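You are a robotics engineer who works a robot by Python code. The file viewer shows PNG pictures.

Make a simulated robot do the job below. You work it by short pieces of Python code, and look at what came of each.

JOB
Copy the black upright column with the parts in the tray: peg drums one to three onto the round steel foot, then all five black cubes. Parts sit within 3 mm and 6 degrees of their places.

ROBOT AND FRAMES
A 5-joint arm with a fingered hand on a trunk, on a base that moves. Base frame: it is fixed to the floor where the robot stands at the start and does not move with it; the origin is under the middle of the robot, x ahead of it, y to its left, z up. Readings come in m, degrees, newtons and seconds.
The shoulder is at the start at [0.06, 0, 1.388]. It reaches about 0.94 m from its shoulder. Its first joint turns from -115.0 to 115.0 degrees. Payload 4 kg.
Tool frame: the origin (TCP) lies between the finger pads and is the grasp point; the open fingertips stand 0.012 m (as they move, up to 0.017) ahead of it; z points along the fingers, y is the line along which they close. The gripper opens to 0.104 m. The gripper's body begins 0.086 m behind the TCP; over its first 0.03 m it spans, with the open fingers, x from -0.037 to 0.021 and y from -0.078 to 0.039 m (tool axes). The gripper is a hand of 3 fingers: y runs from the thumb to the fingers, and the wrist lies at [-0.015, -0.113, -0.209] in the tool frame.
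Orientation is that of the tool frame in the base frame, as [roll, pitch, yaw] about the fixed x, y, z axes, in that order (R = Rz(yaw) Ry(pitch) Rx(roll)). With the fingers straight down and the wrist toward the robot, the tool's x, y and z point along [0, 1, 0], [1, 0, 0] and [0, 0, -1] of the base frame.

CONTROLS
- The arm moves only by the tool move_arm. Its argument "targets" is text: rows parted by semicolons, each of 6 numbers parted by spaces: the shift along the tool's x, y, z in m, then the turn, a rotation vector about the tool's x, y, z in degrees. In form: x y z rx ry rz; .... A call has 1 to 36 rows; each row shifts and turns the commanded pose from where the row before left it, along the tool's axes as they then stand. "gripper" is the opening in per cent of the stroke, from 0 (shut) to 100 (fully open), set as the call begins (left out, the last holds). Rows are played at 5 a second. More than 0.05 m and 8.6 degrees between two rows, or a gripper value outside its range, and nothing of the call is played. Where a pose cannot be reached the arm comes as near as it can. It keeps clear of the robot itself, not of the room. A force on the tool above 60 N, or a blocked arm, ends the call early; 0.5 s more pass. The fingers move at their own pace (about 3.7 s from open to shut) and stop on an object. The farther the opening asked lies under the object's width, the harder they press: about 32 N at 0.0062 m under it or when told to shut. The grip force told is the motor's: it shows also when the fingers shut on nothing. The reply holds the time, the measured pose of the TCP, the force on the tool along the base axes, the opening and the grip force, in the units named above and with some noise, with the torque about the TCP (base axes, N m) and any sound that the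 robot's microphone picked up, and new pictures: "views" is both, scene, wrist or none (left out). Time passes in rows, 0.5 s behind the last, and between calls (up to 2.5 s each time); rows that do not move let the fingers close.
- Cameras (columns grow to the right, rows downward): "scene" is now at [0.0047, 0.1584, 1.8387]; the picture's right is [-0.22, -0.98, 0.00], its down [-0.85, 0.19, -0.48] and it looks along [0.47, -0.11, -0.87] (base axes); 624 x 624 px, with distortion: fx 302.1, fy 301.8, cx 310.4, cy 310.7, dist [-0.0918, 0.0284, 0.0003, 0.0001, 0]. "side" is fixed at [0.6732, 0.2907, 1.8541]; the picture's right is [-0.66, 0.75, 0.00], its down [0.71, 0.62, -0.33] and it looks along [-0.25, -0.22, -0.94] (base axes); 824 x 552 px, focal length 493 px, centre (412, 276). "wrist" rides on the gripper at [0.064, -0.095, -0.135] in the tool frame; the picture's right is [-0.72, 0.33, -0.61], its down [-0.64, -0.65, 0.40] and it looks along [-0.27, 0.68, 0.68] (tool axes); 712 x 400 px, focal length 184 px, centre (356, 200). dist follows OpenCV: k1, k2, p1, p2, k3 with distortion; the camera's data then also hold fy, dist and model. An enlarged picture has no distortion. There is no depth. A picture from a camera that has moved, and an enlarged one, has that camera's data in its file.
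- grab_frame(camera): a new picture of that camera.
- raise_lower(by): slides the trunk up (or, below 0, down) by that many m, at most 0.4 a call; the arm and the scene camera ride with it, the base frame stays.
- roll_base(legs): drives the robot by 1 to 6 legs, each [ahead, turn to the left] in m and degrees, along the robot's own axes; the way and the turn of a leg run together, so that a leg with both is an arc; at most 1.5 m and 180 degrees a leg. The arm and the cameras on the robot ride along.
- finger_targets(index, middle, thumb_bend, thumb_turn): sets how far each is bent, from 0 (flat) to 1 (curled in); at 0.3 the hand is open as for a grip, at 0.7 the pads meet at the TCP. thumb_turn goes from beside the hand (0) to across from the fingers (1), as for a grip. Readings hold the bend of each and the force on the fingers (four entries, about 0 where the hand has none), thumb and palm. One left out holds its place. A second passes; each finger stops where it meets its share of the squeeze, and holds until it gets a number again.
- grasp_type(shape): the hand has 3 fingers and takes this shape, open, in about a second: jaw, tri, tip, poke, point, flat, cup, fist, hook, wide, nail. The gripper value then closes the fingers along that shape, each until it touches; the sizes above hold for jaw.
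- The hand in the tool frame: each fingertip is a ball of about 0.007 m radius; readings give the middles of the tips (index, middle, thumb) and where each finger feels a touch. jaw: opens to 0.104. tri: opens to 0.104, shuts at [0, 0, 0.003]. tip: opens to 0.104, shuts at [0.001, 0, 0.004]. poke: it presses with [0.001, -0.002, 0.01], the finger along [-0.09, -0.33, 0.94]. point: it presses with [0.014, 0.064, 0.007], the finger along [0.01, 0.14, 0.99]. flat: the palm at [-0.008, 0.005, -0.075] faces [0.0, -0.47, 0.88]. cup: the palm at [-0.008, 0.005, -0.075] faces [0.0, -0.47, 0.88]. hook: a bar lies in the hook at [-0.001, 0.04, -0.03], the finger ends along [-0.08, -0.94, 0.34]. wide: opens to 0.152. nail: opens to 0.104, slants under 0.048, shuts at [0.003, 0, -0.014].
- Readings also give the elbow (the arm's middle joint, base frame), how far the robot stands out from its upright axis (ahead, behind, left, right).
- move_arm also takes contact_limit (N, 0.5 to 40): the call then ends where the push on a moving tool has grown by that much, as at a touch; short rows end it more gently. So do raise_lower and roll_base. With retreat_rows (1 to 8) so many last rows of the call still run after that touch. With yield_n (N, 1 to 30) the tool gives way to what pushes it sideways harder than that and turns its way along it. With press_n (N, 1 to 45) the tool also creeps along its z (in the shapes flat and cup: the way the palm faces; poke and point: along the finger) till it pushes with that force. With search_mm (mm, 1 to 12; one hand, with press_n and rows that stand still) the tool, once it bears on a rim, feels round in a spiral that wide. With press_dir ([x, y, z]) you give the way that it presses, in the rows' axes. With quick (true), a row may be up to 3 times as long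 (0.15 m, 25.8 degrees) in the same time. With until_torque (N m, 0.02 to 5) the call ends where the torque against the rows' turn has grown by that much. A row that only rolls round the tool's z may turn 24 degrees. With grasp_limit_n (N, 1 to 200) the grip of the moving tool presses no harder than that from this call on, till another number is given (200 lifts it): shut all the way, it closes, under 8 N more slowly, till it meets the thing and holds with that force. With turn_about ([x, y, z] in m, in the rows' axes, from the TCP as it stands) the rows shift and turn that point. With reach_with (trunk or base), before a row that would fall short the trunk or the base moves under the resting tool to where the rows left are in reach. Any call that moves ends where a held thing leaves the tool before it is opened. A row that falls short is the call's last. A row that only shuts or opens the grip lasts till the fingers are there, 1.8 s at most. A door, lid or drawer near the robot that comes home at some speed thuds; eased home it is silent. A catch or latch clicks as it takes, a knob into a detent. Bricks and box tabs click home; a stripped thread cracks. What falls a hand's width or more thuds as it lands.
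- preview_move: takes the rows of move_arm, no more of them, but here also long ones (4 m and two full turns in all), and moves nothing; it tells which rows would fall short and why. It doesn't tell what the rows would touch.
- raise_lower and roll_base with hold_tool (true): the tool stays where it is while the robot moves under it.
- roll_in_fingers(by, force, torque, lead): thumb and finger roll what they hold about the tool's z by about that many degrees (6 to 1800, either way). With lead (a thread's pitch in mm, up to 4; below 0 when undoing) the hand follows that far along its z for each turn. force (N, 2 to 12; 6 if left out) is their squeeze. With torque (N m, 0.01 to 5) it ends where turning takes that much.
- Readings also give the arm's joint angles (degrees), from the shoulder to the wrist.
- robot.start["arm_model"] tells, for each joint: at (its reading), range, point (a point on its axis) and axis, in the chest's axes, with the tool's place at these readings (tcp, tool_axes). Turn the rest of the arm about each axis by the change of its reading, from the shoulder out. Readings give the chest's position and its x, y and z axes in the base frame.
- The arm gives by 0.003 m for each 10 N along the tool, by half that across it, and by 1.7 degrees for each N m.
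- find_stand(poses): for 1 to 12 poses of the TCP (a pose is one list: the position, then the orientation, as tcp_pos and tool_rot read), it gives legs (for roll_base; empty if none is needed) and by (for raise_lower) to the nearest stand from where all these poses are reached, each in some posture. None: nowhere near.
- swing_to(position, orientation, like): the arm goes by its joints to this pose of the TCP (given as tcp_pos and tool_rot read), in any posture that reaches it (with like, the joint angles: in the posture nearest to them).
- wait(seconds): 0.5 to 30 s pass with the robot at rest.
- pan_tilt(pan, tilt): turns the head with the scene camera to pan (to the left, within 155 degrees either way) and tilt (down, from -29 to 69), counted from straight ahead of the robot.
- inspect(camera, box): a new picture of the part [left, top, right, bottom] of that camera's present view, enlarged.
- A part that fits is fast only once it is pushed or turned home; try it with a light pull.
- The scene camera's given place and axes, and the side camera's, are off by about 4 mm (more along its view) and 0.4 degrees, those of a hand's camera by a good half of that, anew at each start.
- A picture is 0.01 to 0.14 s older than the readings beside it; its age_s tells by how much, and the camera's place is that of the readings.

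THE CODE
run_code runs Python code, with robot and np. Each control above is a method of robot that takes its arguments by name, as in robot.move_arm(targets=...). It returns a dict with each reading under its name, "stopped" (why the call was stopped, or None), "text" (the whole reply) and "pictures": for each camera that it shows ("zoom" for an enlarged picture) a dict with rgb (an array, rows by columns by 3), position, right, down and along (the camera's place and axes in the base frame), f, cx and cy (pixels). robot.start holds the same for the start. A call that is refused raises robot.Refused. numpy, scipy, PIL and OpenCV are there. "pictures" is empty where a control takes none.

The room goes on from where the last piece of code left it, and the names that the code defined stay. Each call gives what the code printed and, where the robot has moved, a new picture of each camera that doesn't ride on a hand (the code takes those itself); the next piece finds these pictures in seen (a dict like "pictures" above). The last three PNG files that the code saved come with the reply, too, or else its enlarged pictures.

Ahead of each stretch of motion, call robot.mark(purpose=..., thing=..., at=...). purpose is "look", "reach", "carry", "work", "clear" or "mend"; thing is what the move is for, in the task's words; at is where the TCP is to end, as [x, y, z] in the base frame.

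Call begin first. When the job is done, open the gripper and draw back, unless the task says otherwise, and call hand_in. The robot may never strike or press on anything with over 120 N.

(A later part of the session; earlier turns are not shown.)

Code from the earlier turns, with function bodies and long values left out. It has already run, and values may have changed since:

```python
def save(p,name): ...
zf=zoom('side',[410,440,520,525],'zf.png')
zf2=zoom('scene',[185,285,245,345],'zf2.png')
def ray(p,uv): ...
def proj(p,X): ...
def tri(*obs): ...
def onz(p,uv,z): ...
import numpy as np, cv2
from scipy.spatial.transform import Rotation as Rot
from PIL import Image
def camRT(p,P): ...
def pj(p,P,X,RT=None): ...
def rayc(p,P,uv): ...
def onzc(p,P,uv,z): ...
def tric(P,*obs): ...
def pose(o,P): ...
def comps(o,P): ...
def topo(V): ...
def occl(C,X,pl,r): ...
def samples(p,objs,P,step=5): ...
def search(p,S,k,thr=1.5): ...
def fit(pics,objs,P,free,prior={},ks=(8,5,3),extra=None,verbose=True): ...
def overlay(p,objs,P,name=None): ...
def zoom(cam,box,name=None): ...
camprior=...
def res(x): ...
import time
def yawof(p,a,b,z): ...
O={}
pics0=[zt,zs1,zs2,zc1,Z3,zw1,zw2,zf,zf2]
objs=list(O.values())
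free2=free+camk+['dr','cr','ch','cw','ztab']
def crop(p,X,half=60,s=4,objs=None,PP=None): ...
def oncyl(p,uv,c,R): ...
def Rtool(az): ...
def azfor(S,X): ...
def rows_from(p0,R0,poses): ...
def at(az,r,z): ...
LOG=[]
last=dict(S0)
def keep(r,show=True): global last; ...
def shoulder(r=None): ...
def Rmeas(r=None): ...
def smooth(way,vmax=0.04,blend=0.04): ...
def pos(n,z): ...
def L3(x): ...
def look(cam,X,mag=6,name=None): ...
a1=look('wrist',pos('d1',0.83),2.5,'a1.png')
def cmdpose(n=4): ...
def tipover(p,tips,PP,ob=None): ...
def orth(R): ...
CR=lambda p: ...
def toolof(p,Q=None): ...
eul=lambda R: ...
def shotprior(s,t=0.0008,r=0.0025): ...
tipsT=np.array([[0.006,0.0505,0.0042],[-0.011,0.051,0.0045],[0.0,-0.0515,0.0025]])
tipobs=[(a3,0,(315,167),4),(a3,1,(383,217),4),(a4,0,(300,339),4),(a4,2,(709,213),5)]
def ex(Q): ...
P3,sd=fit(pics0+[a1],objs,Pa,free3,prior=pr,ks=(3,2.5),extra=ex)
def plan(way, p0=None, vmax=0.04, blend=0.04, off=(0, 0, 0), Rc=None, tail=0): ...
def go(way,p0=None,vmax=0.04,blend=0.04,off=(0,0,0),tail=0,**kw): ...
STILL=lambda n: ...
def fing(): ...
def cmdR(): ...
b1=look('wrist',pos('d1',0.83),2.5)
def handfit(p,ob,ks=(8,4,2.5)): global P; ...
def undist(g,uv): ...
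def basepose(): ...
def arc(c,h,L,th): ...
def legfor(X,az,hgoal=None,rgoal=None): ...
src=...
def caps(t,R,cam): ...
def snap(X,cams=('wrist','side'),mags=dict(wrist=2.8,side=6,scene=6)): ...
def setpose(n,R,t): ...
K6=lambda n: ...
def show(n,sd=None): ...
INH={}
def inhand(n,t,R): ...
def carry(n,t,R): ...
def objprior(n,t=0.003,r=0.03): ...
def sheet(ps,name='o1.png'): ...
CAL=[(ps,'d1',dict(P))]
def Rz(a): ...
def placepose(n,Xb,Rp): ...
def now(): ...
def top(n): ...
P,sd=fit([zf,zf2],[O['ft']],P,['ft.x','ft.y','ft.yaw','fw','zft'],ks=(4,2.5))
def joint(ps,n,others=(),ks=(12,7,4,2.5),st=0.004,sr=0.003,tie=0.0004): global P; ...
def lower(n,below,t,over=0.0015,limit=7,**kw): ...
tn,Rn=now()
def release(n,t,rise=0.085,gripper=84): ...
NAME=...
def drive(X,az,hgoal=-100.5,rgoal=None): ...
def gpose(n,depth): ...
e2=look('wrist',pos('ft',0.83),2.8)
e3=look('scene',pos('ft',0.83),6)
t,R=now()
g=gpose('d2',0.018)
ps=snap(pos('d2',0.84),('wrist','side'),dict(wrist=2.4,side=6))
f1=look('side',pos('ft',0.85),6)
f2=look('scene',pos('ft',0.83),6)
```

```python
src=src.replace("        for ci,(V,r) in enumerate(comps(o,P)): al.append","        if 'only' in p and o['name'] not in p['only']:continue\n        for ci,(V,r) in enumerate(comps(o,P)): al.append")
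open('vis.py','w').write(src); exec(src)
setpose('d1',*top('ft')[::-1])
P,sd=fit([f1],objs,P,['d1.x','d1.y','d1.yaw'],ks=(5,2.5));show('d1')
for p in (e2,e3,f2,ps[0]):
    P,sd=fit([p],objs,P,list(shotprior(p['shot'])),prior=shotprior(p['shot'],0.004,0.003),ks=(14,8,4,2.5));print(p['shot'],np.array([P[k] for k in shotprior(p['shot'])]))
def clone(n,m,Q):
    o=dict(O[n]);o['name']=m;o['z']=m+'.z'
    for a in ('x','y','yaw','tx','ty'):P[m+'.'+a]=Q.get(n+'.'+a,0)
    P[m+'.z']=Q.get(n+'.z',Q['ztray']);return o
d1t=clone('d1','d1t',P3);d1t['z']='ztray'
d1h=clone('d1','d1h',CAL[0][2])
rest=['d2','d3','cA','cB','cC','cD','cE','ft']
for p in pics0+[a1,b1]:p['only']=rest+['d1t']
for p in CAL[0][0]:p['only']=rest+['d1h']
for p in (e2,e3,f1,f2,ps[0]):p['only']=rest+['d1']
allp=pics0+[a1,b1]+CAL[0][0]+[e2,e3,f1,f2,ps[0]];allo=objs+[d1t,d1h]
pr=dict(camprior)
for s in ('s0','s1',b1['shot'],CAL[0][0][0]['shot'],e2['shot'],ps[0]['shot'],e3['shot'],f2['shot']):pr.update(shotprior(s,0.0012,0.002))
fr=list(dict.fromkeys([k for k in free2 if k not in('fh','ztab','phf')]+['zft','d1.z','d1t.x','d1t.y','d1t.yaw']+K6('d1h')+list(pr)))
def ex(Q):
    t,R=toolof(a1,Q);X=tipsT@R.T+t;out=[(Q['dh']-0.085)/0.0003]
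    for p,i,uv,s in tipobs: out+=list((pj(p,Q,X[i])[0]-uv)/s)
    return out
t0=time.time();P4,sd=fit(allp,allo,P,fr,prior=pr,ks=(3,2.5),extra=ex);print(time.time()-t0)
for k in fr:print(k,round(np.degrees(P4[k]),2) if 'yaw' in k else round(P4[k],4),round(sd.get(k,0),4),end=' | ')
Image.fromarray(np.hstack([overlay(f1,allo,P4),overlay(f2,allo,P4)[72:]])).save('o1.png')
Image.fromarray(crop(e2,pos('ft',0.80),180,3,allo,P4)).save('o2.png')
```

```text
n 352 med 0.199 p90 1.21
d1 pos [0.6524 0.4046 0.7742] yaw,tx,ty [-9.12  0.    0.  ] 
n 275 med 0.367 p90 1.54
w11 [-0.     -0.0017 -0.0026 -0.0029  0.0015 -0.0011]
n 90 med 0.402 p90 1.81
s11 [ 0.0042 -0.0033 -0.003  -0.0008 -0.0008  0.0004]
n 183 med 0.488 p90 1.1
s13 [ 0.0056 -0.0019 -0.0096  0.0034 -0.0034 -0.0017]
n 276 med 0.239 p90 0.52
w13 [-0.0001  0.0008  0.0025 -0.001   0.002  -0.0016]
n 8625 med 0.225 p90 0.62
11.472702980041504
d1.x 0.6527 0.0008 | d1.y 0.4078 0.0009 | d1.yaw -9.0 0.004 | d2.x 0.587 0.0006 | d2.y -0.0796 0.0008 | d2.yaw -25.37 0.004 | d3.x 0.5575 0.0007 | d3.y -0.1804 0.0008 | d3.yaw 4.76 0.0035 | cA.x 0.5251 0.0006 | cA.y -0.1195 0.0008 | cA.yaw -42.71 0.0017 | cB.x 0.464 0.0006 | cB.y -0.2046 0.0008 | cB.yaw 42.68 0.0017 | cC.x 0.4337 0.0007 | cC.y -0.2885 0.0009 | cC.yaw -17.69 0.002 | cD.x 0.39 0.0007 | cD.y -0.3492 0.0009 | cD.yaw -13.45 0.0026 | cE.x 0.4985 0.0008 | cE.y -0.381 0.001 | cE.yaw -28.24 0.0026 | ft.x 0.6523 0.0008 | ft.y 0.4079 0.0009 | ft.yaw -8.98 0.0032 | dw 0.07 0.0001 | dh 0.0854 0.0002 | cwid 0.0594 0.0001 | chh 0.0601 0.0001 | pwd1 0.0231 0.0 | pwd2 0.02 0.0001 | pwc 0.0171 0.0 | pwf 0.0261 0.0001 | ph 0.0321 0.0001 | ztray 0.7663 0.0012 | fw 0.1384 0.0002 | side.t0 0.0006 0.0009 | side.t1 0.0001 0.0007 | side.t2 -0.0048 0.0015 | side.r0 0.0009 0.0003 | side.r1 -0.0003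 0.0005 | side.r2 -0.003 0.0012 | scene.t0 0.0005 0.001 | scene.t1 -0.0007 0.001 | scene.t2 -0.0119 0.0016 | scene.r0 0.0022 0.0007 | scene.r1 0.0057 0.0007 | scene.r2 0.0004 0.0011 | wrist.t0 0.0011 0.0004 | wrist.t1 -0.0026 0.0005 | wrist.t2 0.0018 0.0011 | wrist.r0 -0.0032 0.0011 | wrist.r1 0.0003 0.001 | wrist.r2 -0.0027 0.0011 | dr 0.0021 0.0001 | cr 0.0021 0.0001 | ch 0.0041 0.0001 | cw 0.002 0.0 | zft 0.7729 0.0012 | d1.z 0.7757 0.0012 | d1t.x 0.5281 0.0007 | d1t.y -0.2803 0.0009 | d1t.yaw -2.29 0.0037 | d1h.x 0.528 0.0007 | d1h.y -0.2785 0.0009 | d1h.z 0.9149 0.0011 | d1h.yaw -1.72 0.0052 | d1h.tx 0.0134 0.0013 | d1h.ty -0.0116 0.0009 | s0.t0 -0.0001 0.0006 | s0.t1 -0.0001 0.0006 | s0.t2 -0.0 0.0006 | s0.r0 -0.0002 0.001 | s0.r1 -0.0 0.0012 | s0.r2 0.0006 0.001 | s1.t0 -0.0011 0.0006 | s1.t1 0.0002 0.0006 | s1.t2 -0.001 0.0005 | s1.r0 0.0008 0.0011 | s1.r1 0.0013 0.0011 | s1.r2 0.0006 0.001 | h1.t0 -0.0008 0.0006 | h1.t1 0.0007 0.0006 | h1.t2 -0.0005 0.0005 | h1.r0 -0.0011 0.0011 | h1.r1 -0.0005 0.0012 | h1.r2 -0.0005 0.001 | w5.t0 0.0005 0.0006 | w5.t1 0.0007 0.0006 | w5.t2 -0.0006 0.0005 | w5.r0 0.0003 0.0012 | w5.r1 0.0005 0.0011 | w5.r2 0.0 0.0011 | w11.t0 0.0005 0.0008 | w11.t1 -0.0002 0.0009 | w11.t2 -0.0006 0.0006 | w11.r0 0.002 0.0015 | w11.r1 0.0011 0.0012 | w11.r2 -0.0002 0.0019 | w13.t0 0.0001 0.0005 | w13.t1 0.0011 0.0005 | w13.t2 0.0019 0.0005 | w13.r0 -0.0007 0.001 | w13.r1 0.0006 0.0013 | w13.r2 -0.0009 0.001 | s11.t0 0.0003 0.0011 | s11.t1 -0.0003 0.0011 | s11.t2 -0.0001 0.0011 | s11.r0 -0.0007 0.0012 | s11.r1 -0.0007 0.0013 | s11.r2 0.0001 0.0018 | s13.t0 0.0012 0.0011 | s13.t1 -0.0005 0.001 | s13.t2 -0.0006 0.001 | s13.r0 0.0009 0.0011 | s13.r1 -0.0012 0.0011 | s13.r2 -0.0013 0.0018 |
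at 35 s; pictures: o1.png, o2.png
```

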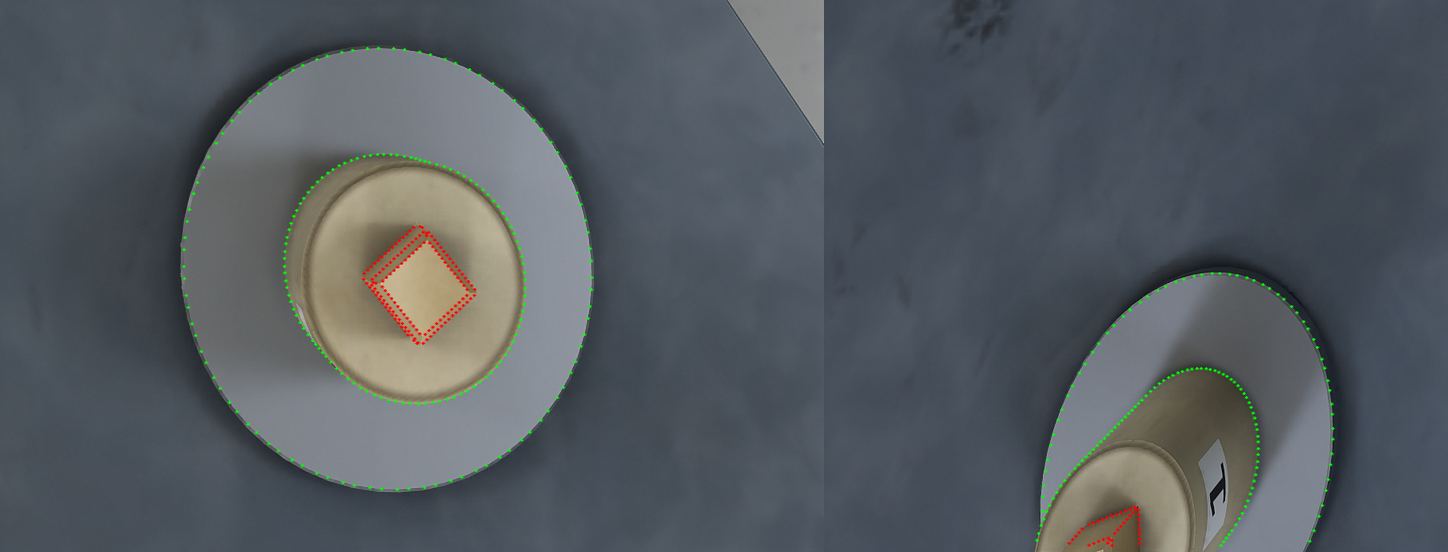

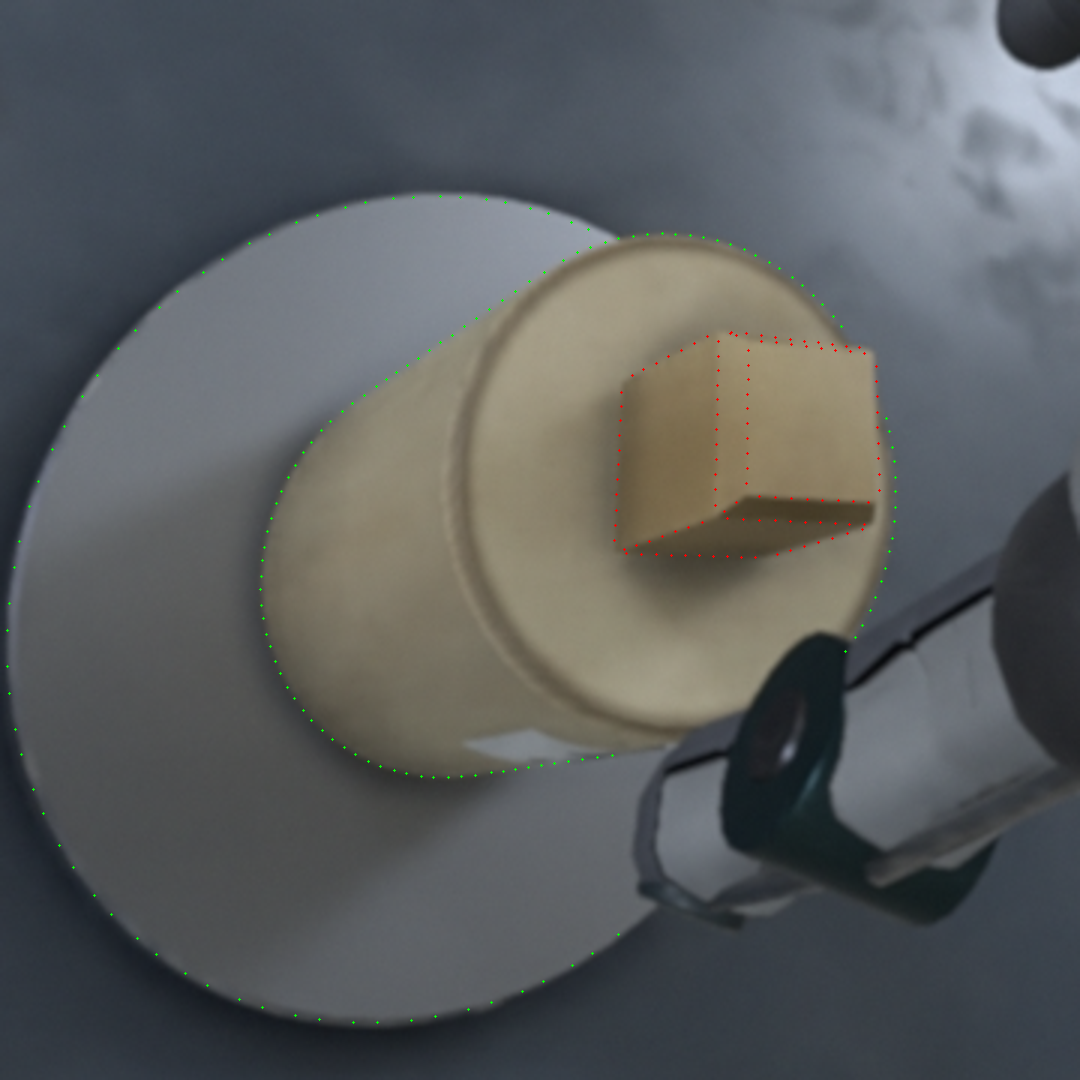

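```python
P=P4
Q=dict(P);Q['fw']=0.138
e3['caps']=[];e3['mask']=[[(100,0),(624,0),(624,240),(380,215),(335,250),(368,285),(360,315),(300,300),(268,290),(275,400),(250,420),(205,390),(225,270),(100,260)]]
Q,sd=fit([zf,zf2],allo,Q,['ft.x','ft.y','ft.yaw','fw','zft'],ks=(2,1.5));print(Q['fw'],Q['zft'],Q['ft.x'],Q['ft.y'])
pr=dict(shotprior(e3['shot'],0.0012,0.002),**shotprior(f2['shot'],0.0012,0.002))
for use in ([f1,f2],[f1,e3]):
    Q2,sd=fit(use,allo,Q,['d1.x','d1.y','d1.z','d1.yaw']+list(pr),prior=pr,ks=(2,1.5));print([round(Q2[k],4) for k in ('d1.x','d1.y','d1.z')],sd['d1.z'])
Image.fromarray(np.hstack([crop(zf2,pos('ft',0.773)+[-0.04,-0.02,0],70,5,allo,Q),crop(e3,pos('ft',0.773)+[-0.04,0.025,0],70,5,allo,Q2)])).save('o1.png')
Image.fromarray(np.hstack([crop(f2,pos('ft',0.773)+[-0.04,-0.03,0],70,5,allo,P),crop(f1,pos('ft',0.773)+[-0.0,-0.052,0],70,5,allo,Q2)])).save('o2.png')
```

```text
n 483 med 0.013 p90 0.26
0.13827746413799444 0.7729948800949443 0.6523085195208177 0.40787236549219724
n 533 med 0.216 p90 0.49
[np.float64(0.6527), np.float64(0.4077), np.float64(0.7762)] 0.0003677778560153132
n 495 med 0.196 p90 0.48
[np.float64(0.6527), np.float64(0.4078), np.float64(0.7758)] 0.0003468069997858891
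at 35 s; pictures: o1.png, o2.png
```

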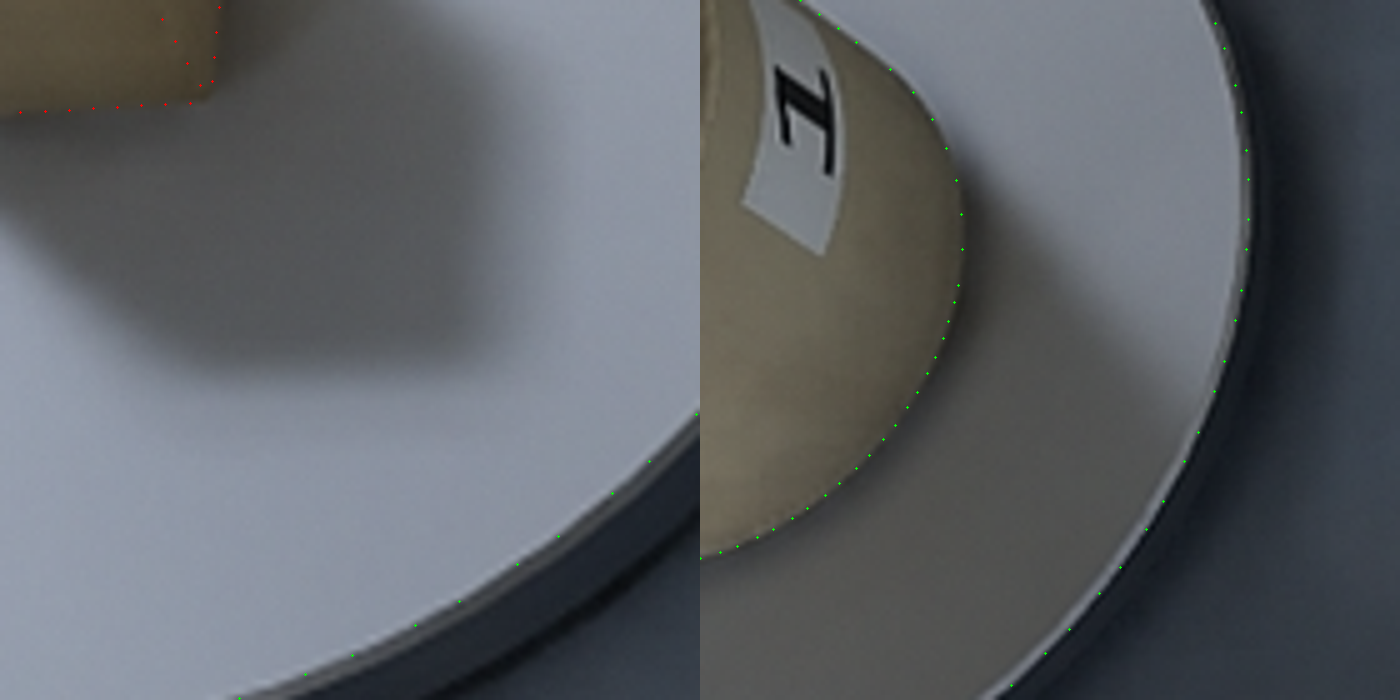

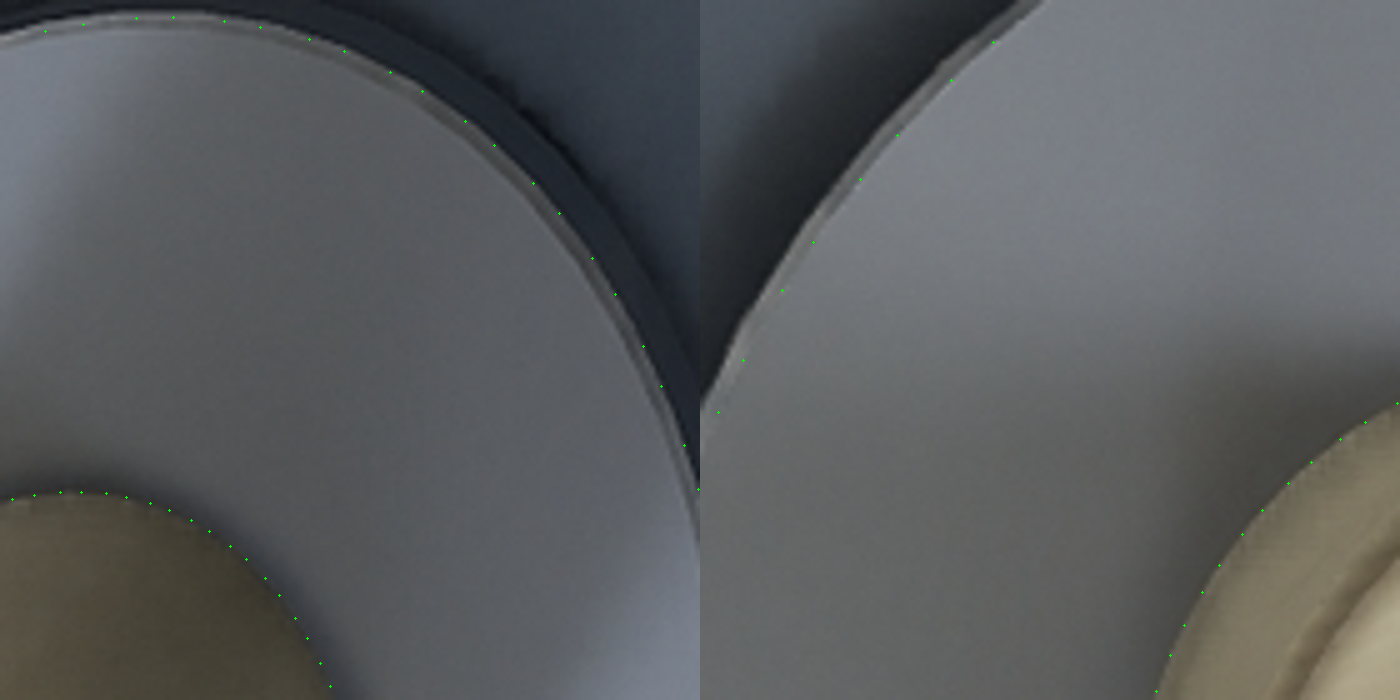

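```python
Q=dict(P);Q['fw']=0.1403;Q['zft']=P['zft']-0.001
for use in ([f1,f2],[f1,e3],[f1,e2]):
    pr=shotprior(use[1]['shot'],0.002,0.002)
    Q2,sd=fit(use,allo,Q,['d1.x','d1.y','d1.z','d1.yaw']+list(pr),prior=pr,ks=(3,2,1.5));print([round(Q2[k],4) for k in ('d1.x','d1.y','d1.z')],'gap',round(Q2['d1.z']-P['zft']-0.0003,4))
ZF=P['zft']+0.0003
P.update(fw=Q['fw'],zft=Q['zft']);P['d1.z']=ZF+0.0003
P,sd=fit([f1],objs,P,['d1.x','d1.y','d1.yaw'],ks=(3,2));show('d1')
def locate(p,ks=(10,5,2.5),t=0.003):
    global P
    P,sd=fit([p],objs,P,list(shotprior(p['shot'])),prior=shotprior(p['shot'],t,0.002),ks=ks);print(p['shot'],np.array([P[k] for k in shotprior(p['shot'])]));return toolof(p,P)
t,R=locate(ps[0]);g=gpose('d2',0.018);print('off',R.T@(g-t))
robot.mark(purpose='reach',thing='drum two',at=L3(g))
go([g+[0,0,0.04],g],p0=t,vmax=0.022,blend=0.015,off=None)
ps=snap(pos('d2',0.83),('wrist','side'),dict(wrist=2.4,side=6));t,R=locate(ps[0]);print('off',R.T@(g-t));sheet(ps)
```

```text
n 535 med 0.196 p90 0.5
[np.float64(0.6526), np.float64(0.408), np.float64(0.7733)] gap 0.0001
n 495 med 0.172 p90 0.5
[np.float64(0.6526), np.float64(0.408), np.float64(0.7733)] gap 0.0001
n 632 med 0.217 p90 0.53
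[np.float64(0.6526), np.float64(0.408), np.float64(0.7742)] gap 0.001
n 352 med 0.176 p90 0.87
d1 pos [0.6526 0.408  0.7735] yaw,tx,ty [-9.12  0.    0.  ] 
n 286 med 0.22 p90 0.52
w13 [ 0.0002  0.0012  0.002  -0.0007  0.0008 -0.0009]
off [-0.0022  0.0009  0.0705]
t 36.4 stop None tcp [0.5879, -0.0811, 0.8339] [-179.9, 0.0, 60.9] F [0.9, -0.4, -0.1] T [0.02, -0.02, -0.01] open 0.0896 0.1 J [-72.6, 88.8, 0.0, 69.1, 0.0, -15.0, -0.2] base [0.0486, 0.2671, -101.8] chest [0.0512, 0.2684, 1.3876] {"joints allow a turn about the tool's z of": [0.0, 0.0]}
n 194 med 0.228 p90 0.64
w14 [ 0.0003  0.0007 -0.0003  0.0003  0.0011 -0.0009]
off [ 0.0015 -0.0013  0.0011]
at 36 s; pictures: scene, side, o1.png
```

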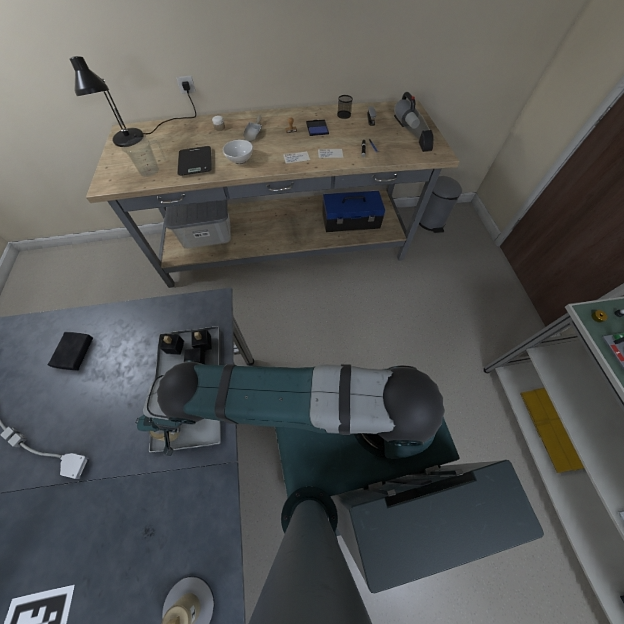

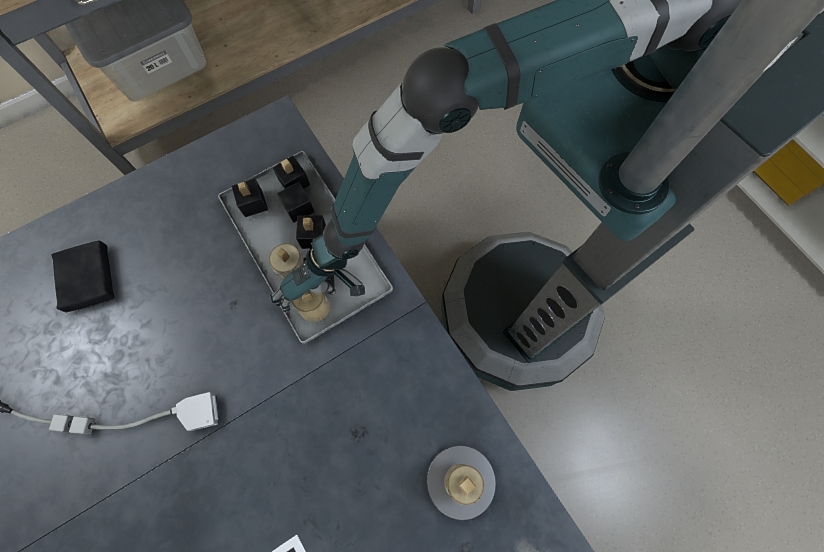

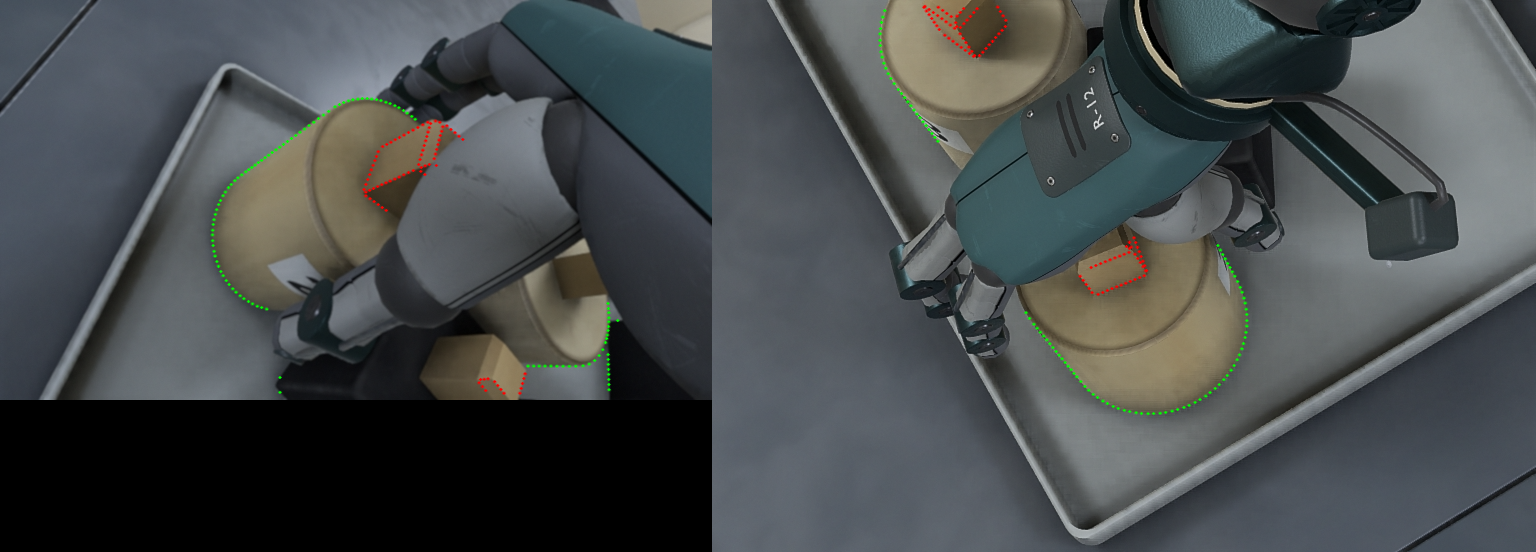

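```python
def close(n,g,t,R,gripper):
    d=R.T@(g-t)*0.7;assert np.linalg.norm(d)<0.004
    keep(robot.move_arm(targets='%.4f %.4f %.4f 0 0 0; '%tuple(d)+STILL(3),gripper=gripper,grasp_limit_n=20));fing()
    ps=snap(g,('wrist',),dict(wrist=2.4));t,R=locate(ps[0]);inhand(n,t,R);return t,R
def handyaw(n): return np.degrees(np.arctan2(INH[n][0][0,0],INH[n][0][1,0]))
def azplace(n,below):
    # the roll that sets the part upright also turns it a little
    return np.degrees(P[below+'.yaw'])-handyaw(n)+np.degrees(INH[n][0][0,2])*0.799/0.602
def lift(n,below,t,clear=0.90):
    Xb=top(below)[0];X=Xb+[0,0,INH[n][1][2]+0.032+0.03]
    robot.mark(purpose='carry',thing=NAME[n],at=L3(Xb+[0,0,INH[n][1][2]]))
    lg=legfor(X,azplace(n,below),hgoal=-100.5);c,h=basepose();c1,h1=arc(c,h,*lg)
    Xc=np.r_[c,0]+Rz(np.radians(h-h1))@(X-np.r_[c1,0]);zc=clear+INH[n][1][2];Xc[2]=max(Xc[2],zc)
    print('carry pose',Xc)
    go([[t[0],t[1],zc],Xc],p0=t,vmax=0.04,blend=0.04,off=None);fing()
    assert last['stopped'] is None and last['finger_force']>10
def measure_held(n,cams=('wrist','side')):
    global P
    ps=snap(np.array(last['tcp_pos'])-[0,0,0.01],cams);carry(n,*toolof(ps[0]))
    pr=objprior(n)
    for p in ps:
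        if 'shot' in p:pr.update(shotprior(p['shot'],0.0012,0.002))
    P,sd=fit(ps,objs,P,list(pr),prior=pr,ks=(8,4,2.5));show(n,sd);t,R=toolof(ps[0],P);inhand(n,t,R);return ps,t,R
t,R=close('d2',g,t,R,55)
assert last['finger_force']>12 and last['opening']>0.058
lift('d2','d1',t)
ps,t,R=measure_held('d2');sheet(ps)
```

```text
t 38.2 stop None tcp [0.5869, -0.0807, 0.8318] [-179.9, 0.0, 60.9] F [0.4, 0.0, 0.2] T [-0.03, 0.02, 0.01] open 0.0618 20.0 J [-72.6, 88.9, 0.0, 69.2, 0.0, -15.2, -0.1] base [0.0486, 0.2671, -101.8] chest [0.0514, 0.2684, 1.3876] {'mean force': [0.04, -0.05, 0.1], 'touch': [[0.0052, 0.0357, 0.0044], [-0.0098, 0.0337, 0.0038], [-0.0001, -0.0334, 0.0031]], "joints allow a turn about the tool's z of": [0.0, 0.0]}
tips [[0.0057, 0.0387, 0.0033], [-0.0124, 0.038, 0.0039], [0.0001, -0.0383, 0.003]] ff [12.5, 7.1, 0.0, 0.0, 19.7, 0.0] bend [0.46, 0.46, 0.47, 0.99]
n 239 med 0.23 p90 0.73
w15 [-0.0005  0.0023  0.0002  0.0013  0.0011 -0.0001]
in hand: bottom [-0.0005  0.0003  0.0675] axis [-0.002  -0.0028 -1.    ] yaw 3.74
leg [-0.3155  1.3358] ends (array([0.1125, 0.5779]), np.float64(-100.5), np.float64(0.5621151608907702)) J1 87.48724369163065
carry pose [0.5874 0.0859 0.9884]
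t 40.4 stop None tcp [0.5844, 0.0858, 0.9863] [179.7, -0.2, 75.5] F [-0.3, 0.6, -1.2] T [0.0, 0.03, -0.02] open 0.0613 20.2 J [-87.6, 59.9, 0.0, 104.0, 0.0, -21.3, 0.3] base [0.0486, 0.2671, -101.8] chest [0.0514, 0.2687, 1.3876] {'touch': [[0.0044, 0.0339, 0.0049], [-0.0104, 0.0344, 0.0037], [-0.0009, -0.0335, 0.0033]], "joints allow a turn about the tool's z of": [0.0, 0.0]}
tips [[0.006, 0.0386, 0.0046], [-0.0124, 0.038, 0.0039], [-0.0016, -0.0393, 0.0033]] ff [12.3, 7.7, 0.1, 0.0, 20.1, 0.0] bend [0.46, 0.46, 0.47, 1.0]
n 264 med 0.15 p90 0.33
d2 pos [0.5863 0.0857 0.9208] yaw,tx,ty [-9.73 -0.16 -0.55] ('sd', array([0.0001, 0.0001, 0.0007, 0.007 , 0.0014, 0.0018]))
in hand: bottom [-0.0008 -0.0002  0.0666] axis [ 0.0022 -0.0067 -1.    ] yaw 4.75
at 40 s; pictures: scene, side, o1.png
```

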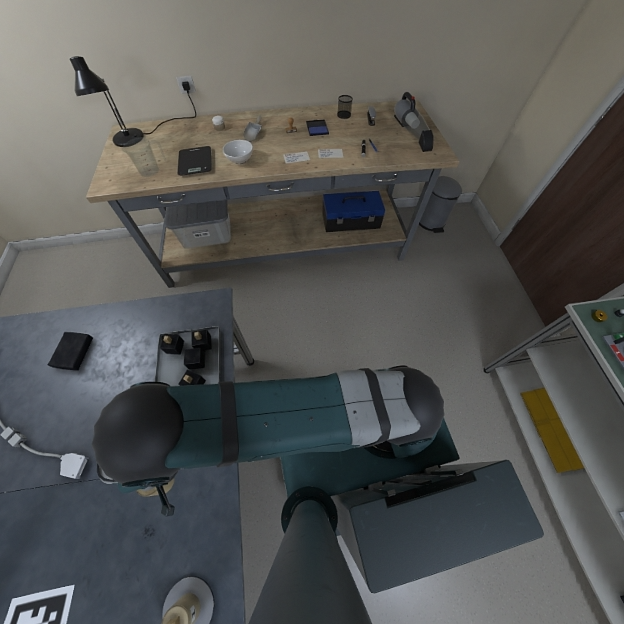

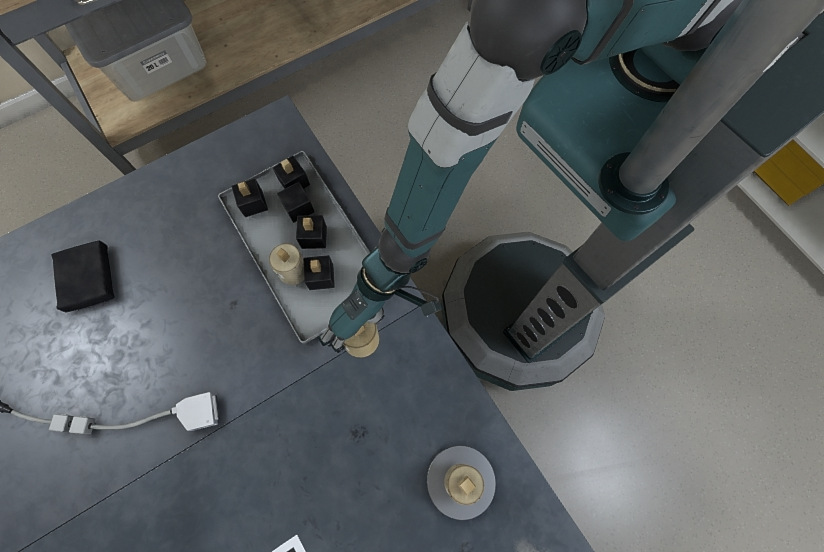

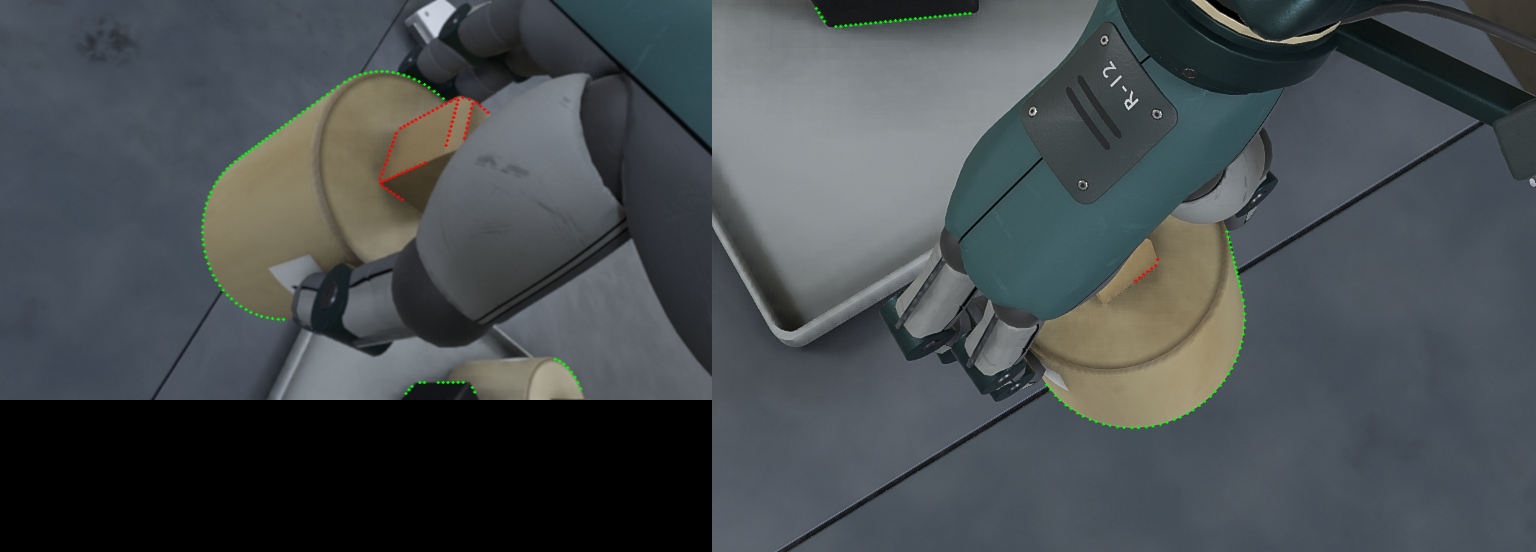

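```python
def drive(X,az,hgoal=-100.5,rgoal=None):
    lg=legfor(X,az,hgoal=hgoal,rgoal=rgoal)
    assert abs(lg[1])<14 and abs(lg[0])<1.0
    c0=basepose()[0];lg[0]=round(lg[0]*0.992,4)
    keep(robot.roll_base(legs=[lg]));print('went',np.linalg.norm(basepose()[0]-c0)/abs(lg[0]),'stand',basepose(),'az',round(azfor(shoulder(),X),2),'wanted',round(az,2),'r',np.linalg.norm(shoulder()-X[:2]).round(3))
    assert last['stopped'] is None
def hover(n,below):
    Xb,Rp=top(below);pl,off=placepose(n,Xb,Rp);t,R=now()
    go([pl+[0,0,0.042]],p0=t,off=off,vmax=0.015)
    return check(n,below)
def check(n,below):
    ps=snap(np.array(last['tcp_pos'])-[0,0,0.05],('wrist','side','scene'),dict(wrist=2.4,side=6,scene=6));carry(n,*toolof(ps[0]));show(n)
    t,R=joint(ps,n,st=0.0015,sr=0.002,ks=(8,4,2.5));inhand(n,t,R);print('to go',(top(below)[0]-pose(O[n],P)[1]).round(4),'yaw diff',np.degrees(P[n+'.yaw']-P[below+'.yaw']).round(2))
    sheet(ps[:2]);sheet(ps[2:],'o2.png');return ps,t,R
drive(top('d1')[0],azplace('d2','d1')+0.3)
ps,t,R=hover('d2','d1')
```

```text
leg [-0.319   1.3414] ends (array([0.1132, 0.5817]), np.float64(-100.5), np.float64(0.5621850557539058)) J1 87.09645814324458
t 42.8 stop None tcp [0.6516, 0.4065, 0.9869] [179.8, -0.1, 76.5] F [-0.1, 0.8, -1.3] T [0.02, 0.01, -0.02] open 0.0607 20.2 J [-87.6, 59.9, 0.0, 103.9, 0.0, -21.1, 0.4] base [0.1113, 0.5796, -100.8] chest [0.1136, 0.5791, 1.3883] {'touch': [[0.005, 0.0344, 0.0032], [-0.0101, 0.0342, 0.0037], [-0.0004, -0.035, 0.0034]]}
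went 1.0005394665266556 stand (array([0.1136, 0.5791]), np.float64(-100.79528664983945)) az -13.15 wanted -13.4 r 0.562
wanted [0.38 0.13 0.79] left over [ 0.   -0.3   0.22]
t 44.3 stop None tcp [0.6533, 0.4055, 0.9653] [-179.7, -0.4, 76.5] F [-1.2, 0.5, -1.6] T [-0.01, 0.0, 0.03] open 0.0609 18.8 J [-87.7, 63.4, 0.0, 101.1, 0.0, -21.2, 0.5] base [0.1113, 0.5795, -100.8] chest [0.1123, 0.5786, 1.3878] {'touch': [[0.0047, 0.0341, 0.004], [-0.0106, 0.0341, 0.0038], [-0.0001, -0.0342, 0.0032]], "joints allow a turn about the tool's z of": [0.0, 0.0]}
d2 pos [0.6548 0.4055 0.9009] yaw,tx,ty [-8.78  0.09 -0.17] 
n 372 med 0.25 p90 0.85
d2 pos [0.6535 0.4079 0.8997] yaw,tx,ty [-8.86  1.23  0.02] ('sd', array([0.0002, 0.0001, 0.0005, 0.0088, 0.0029, 0.0029]))
w18 [-0.0011  0.     -0.0005  0.0054  0.0014 -0.0002]
s18 [ 0.0003  0.      0.0001  0.     -0.0007  0.0001]
in hand: bottom [ 0.0004 -0.0004  0.0668] axis [-0.0115 -0.0014 -0.9999] yaw 4.69
to go [-0.0008  0.0001 -0.0408] yaw diff 0.26
at 44 s; pictures: scene, side, o1.png, o2.png
```

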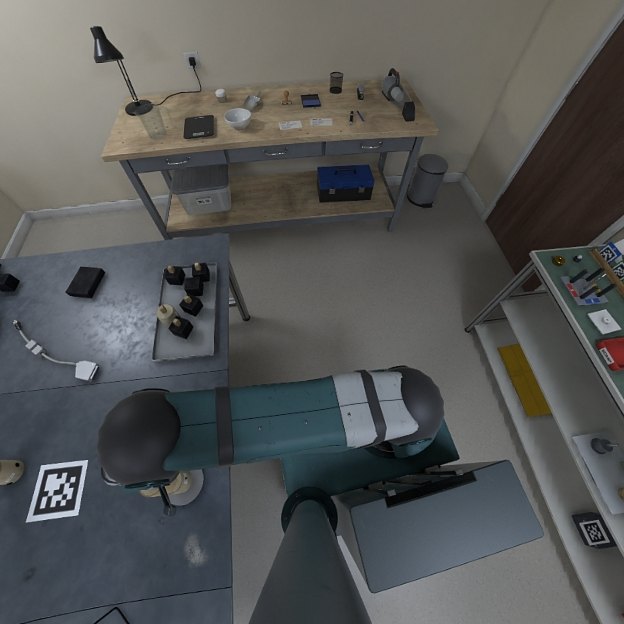

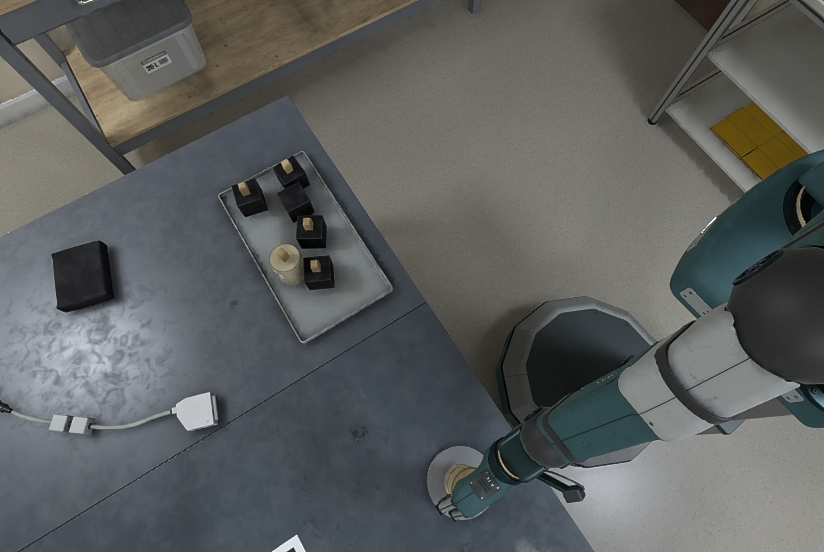

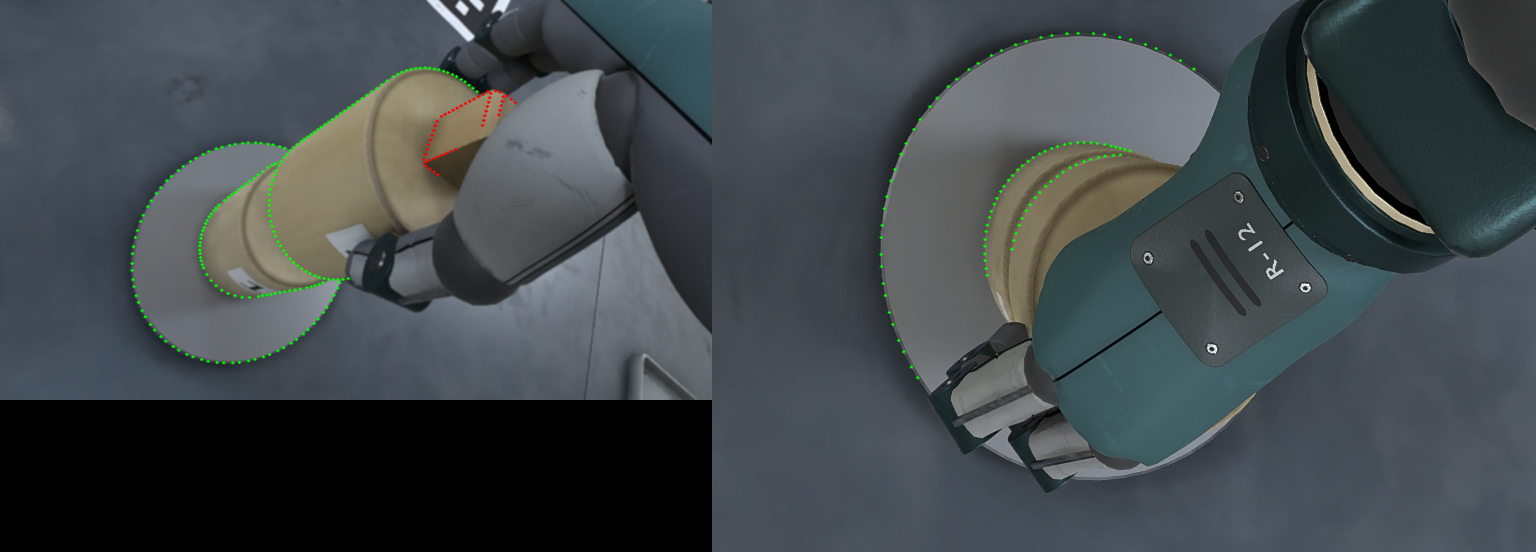

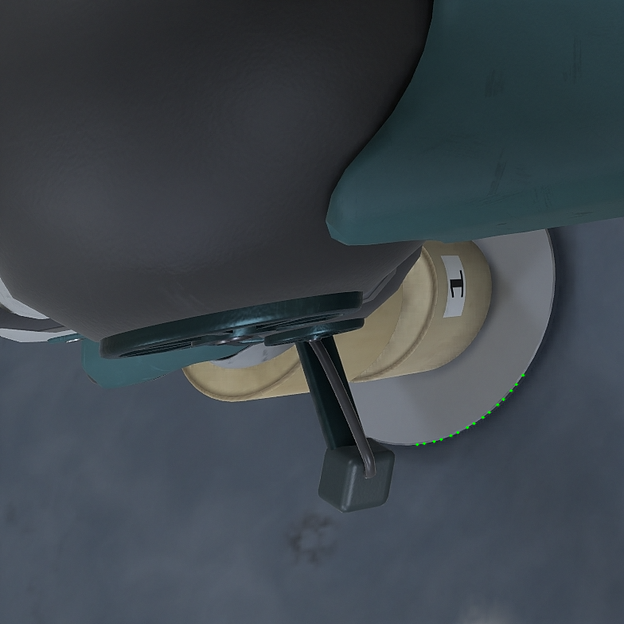

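```python
def joint(ps,n,others=(),ks=(8,4,2.5),st=0.0015,sr=0.002,tie=0.0001,tier=0.001):
    global P
    pr=objprior(n,0.006,0.02)
    for p in ps:
        if 'shot' in p:pr.update(shotprior(p['shot'],st,sr))
    for m in others:pr.update(objprior(m,0.0005,0.005))
    def ex(Q):
        t,R=toolof(ps[0],Q);Ro,to=pose(O[n],Q)
        return np.r_[(R.T@(to+Ro[:,2]*INH[n][1][2]-t)-INH[n][1]-INH[n][0][:,2]*INH[n][1][2])/tie,Rot.from_matrix(INH[n][0].T@R.T@Ro).as_rotvec()/tier]
    P,sd=fit(ps,objs,P,list(pr),prior=pr,ks=ks,extra=ex);show(n,sd)
    for m in others:show(m)
    for s in set(p['shot'] for p in ps if 'shot' in p):print(s,np.array([P[k] for k in shotprior(s)]))
    return toolof(ps[0],P)
zax=np.array([0.0005,-0.0055,-1]);zax/=np.linalg.norm(zax);xa=np.array([np.sin(np.radians(4.5)),np.cos(np.radians(4.5)),0]);xa-=zax*(xa@zax)
INH['d2']=(orth(np.stack([xa,np.cross(zax,xa),zax],1)),np.array([-0.0007,0.0,0.0669]))
for k in shotprior(ps[0]['shot']):P[k]=0
carry('d2',*toolof(ps[0]))
ps[0]['skip']=('ft',)
t,R=joint(ps[:1],'d2');print('to go',(top('d1')[0]-pose(O['d2'],P)[1]).round(4))
def enh(im,lo=2,hi=98):
    a,b=np.percentile(im,[lo,hi]);return np.clip((im.astype(float)-a)/(b-a)*255,0,255).astype(np.uint8)
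Xc=pos('d1',0.88)+[0,-0.025,0]
Image.fromarray(np.hstack([enh(crop(ps[1],Xc,70,5)),crop(ps[1],Xc,70,5,objs)])).save('o1.png')
Image.fromarray(np.hstack([enh(crop(ps[0],pos('d1',0.86),90,4)),crop(ps[0],pos('d1',0.86),90,4,objs)])).save('o2.png')
```

```text
n 196 med 0.418 p90 1.48
d2 pos [0.6537 0.4076 0.8997] yaw,tx,ty [-9.02  0.32 -0.08] ('sd', array([0.0002, 0.0003, 0.0011, 0.0022, 0.002 , 0.002 ]))
w18 [-0.0011  0.0017 -0.0008  0.0008  0.001   0.0001]
to go [-0.001   0.0004 -0.0408]
at 44 s; pictures: o1.png, o2.png
```

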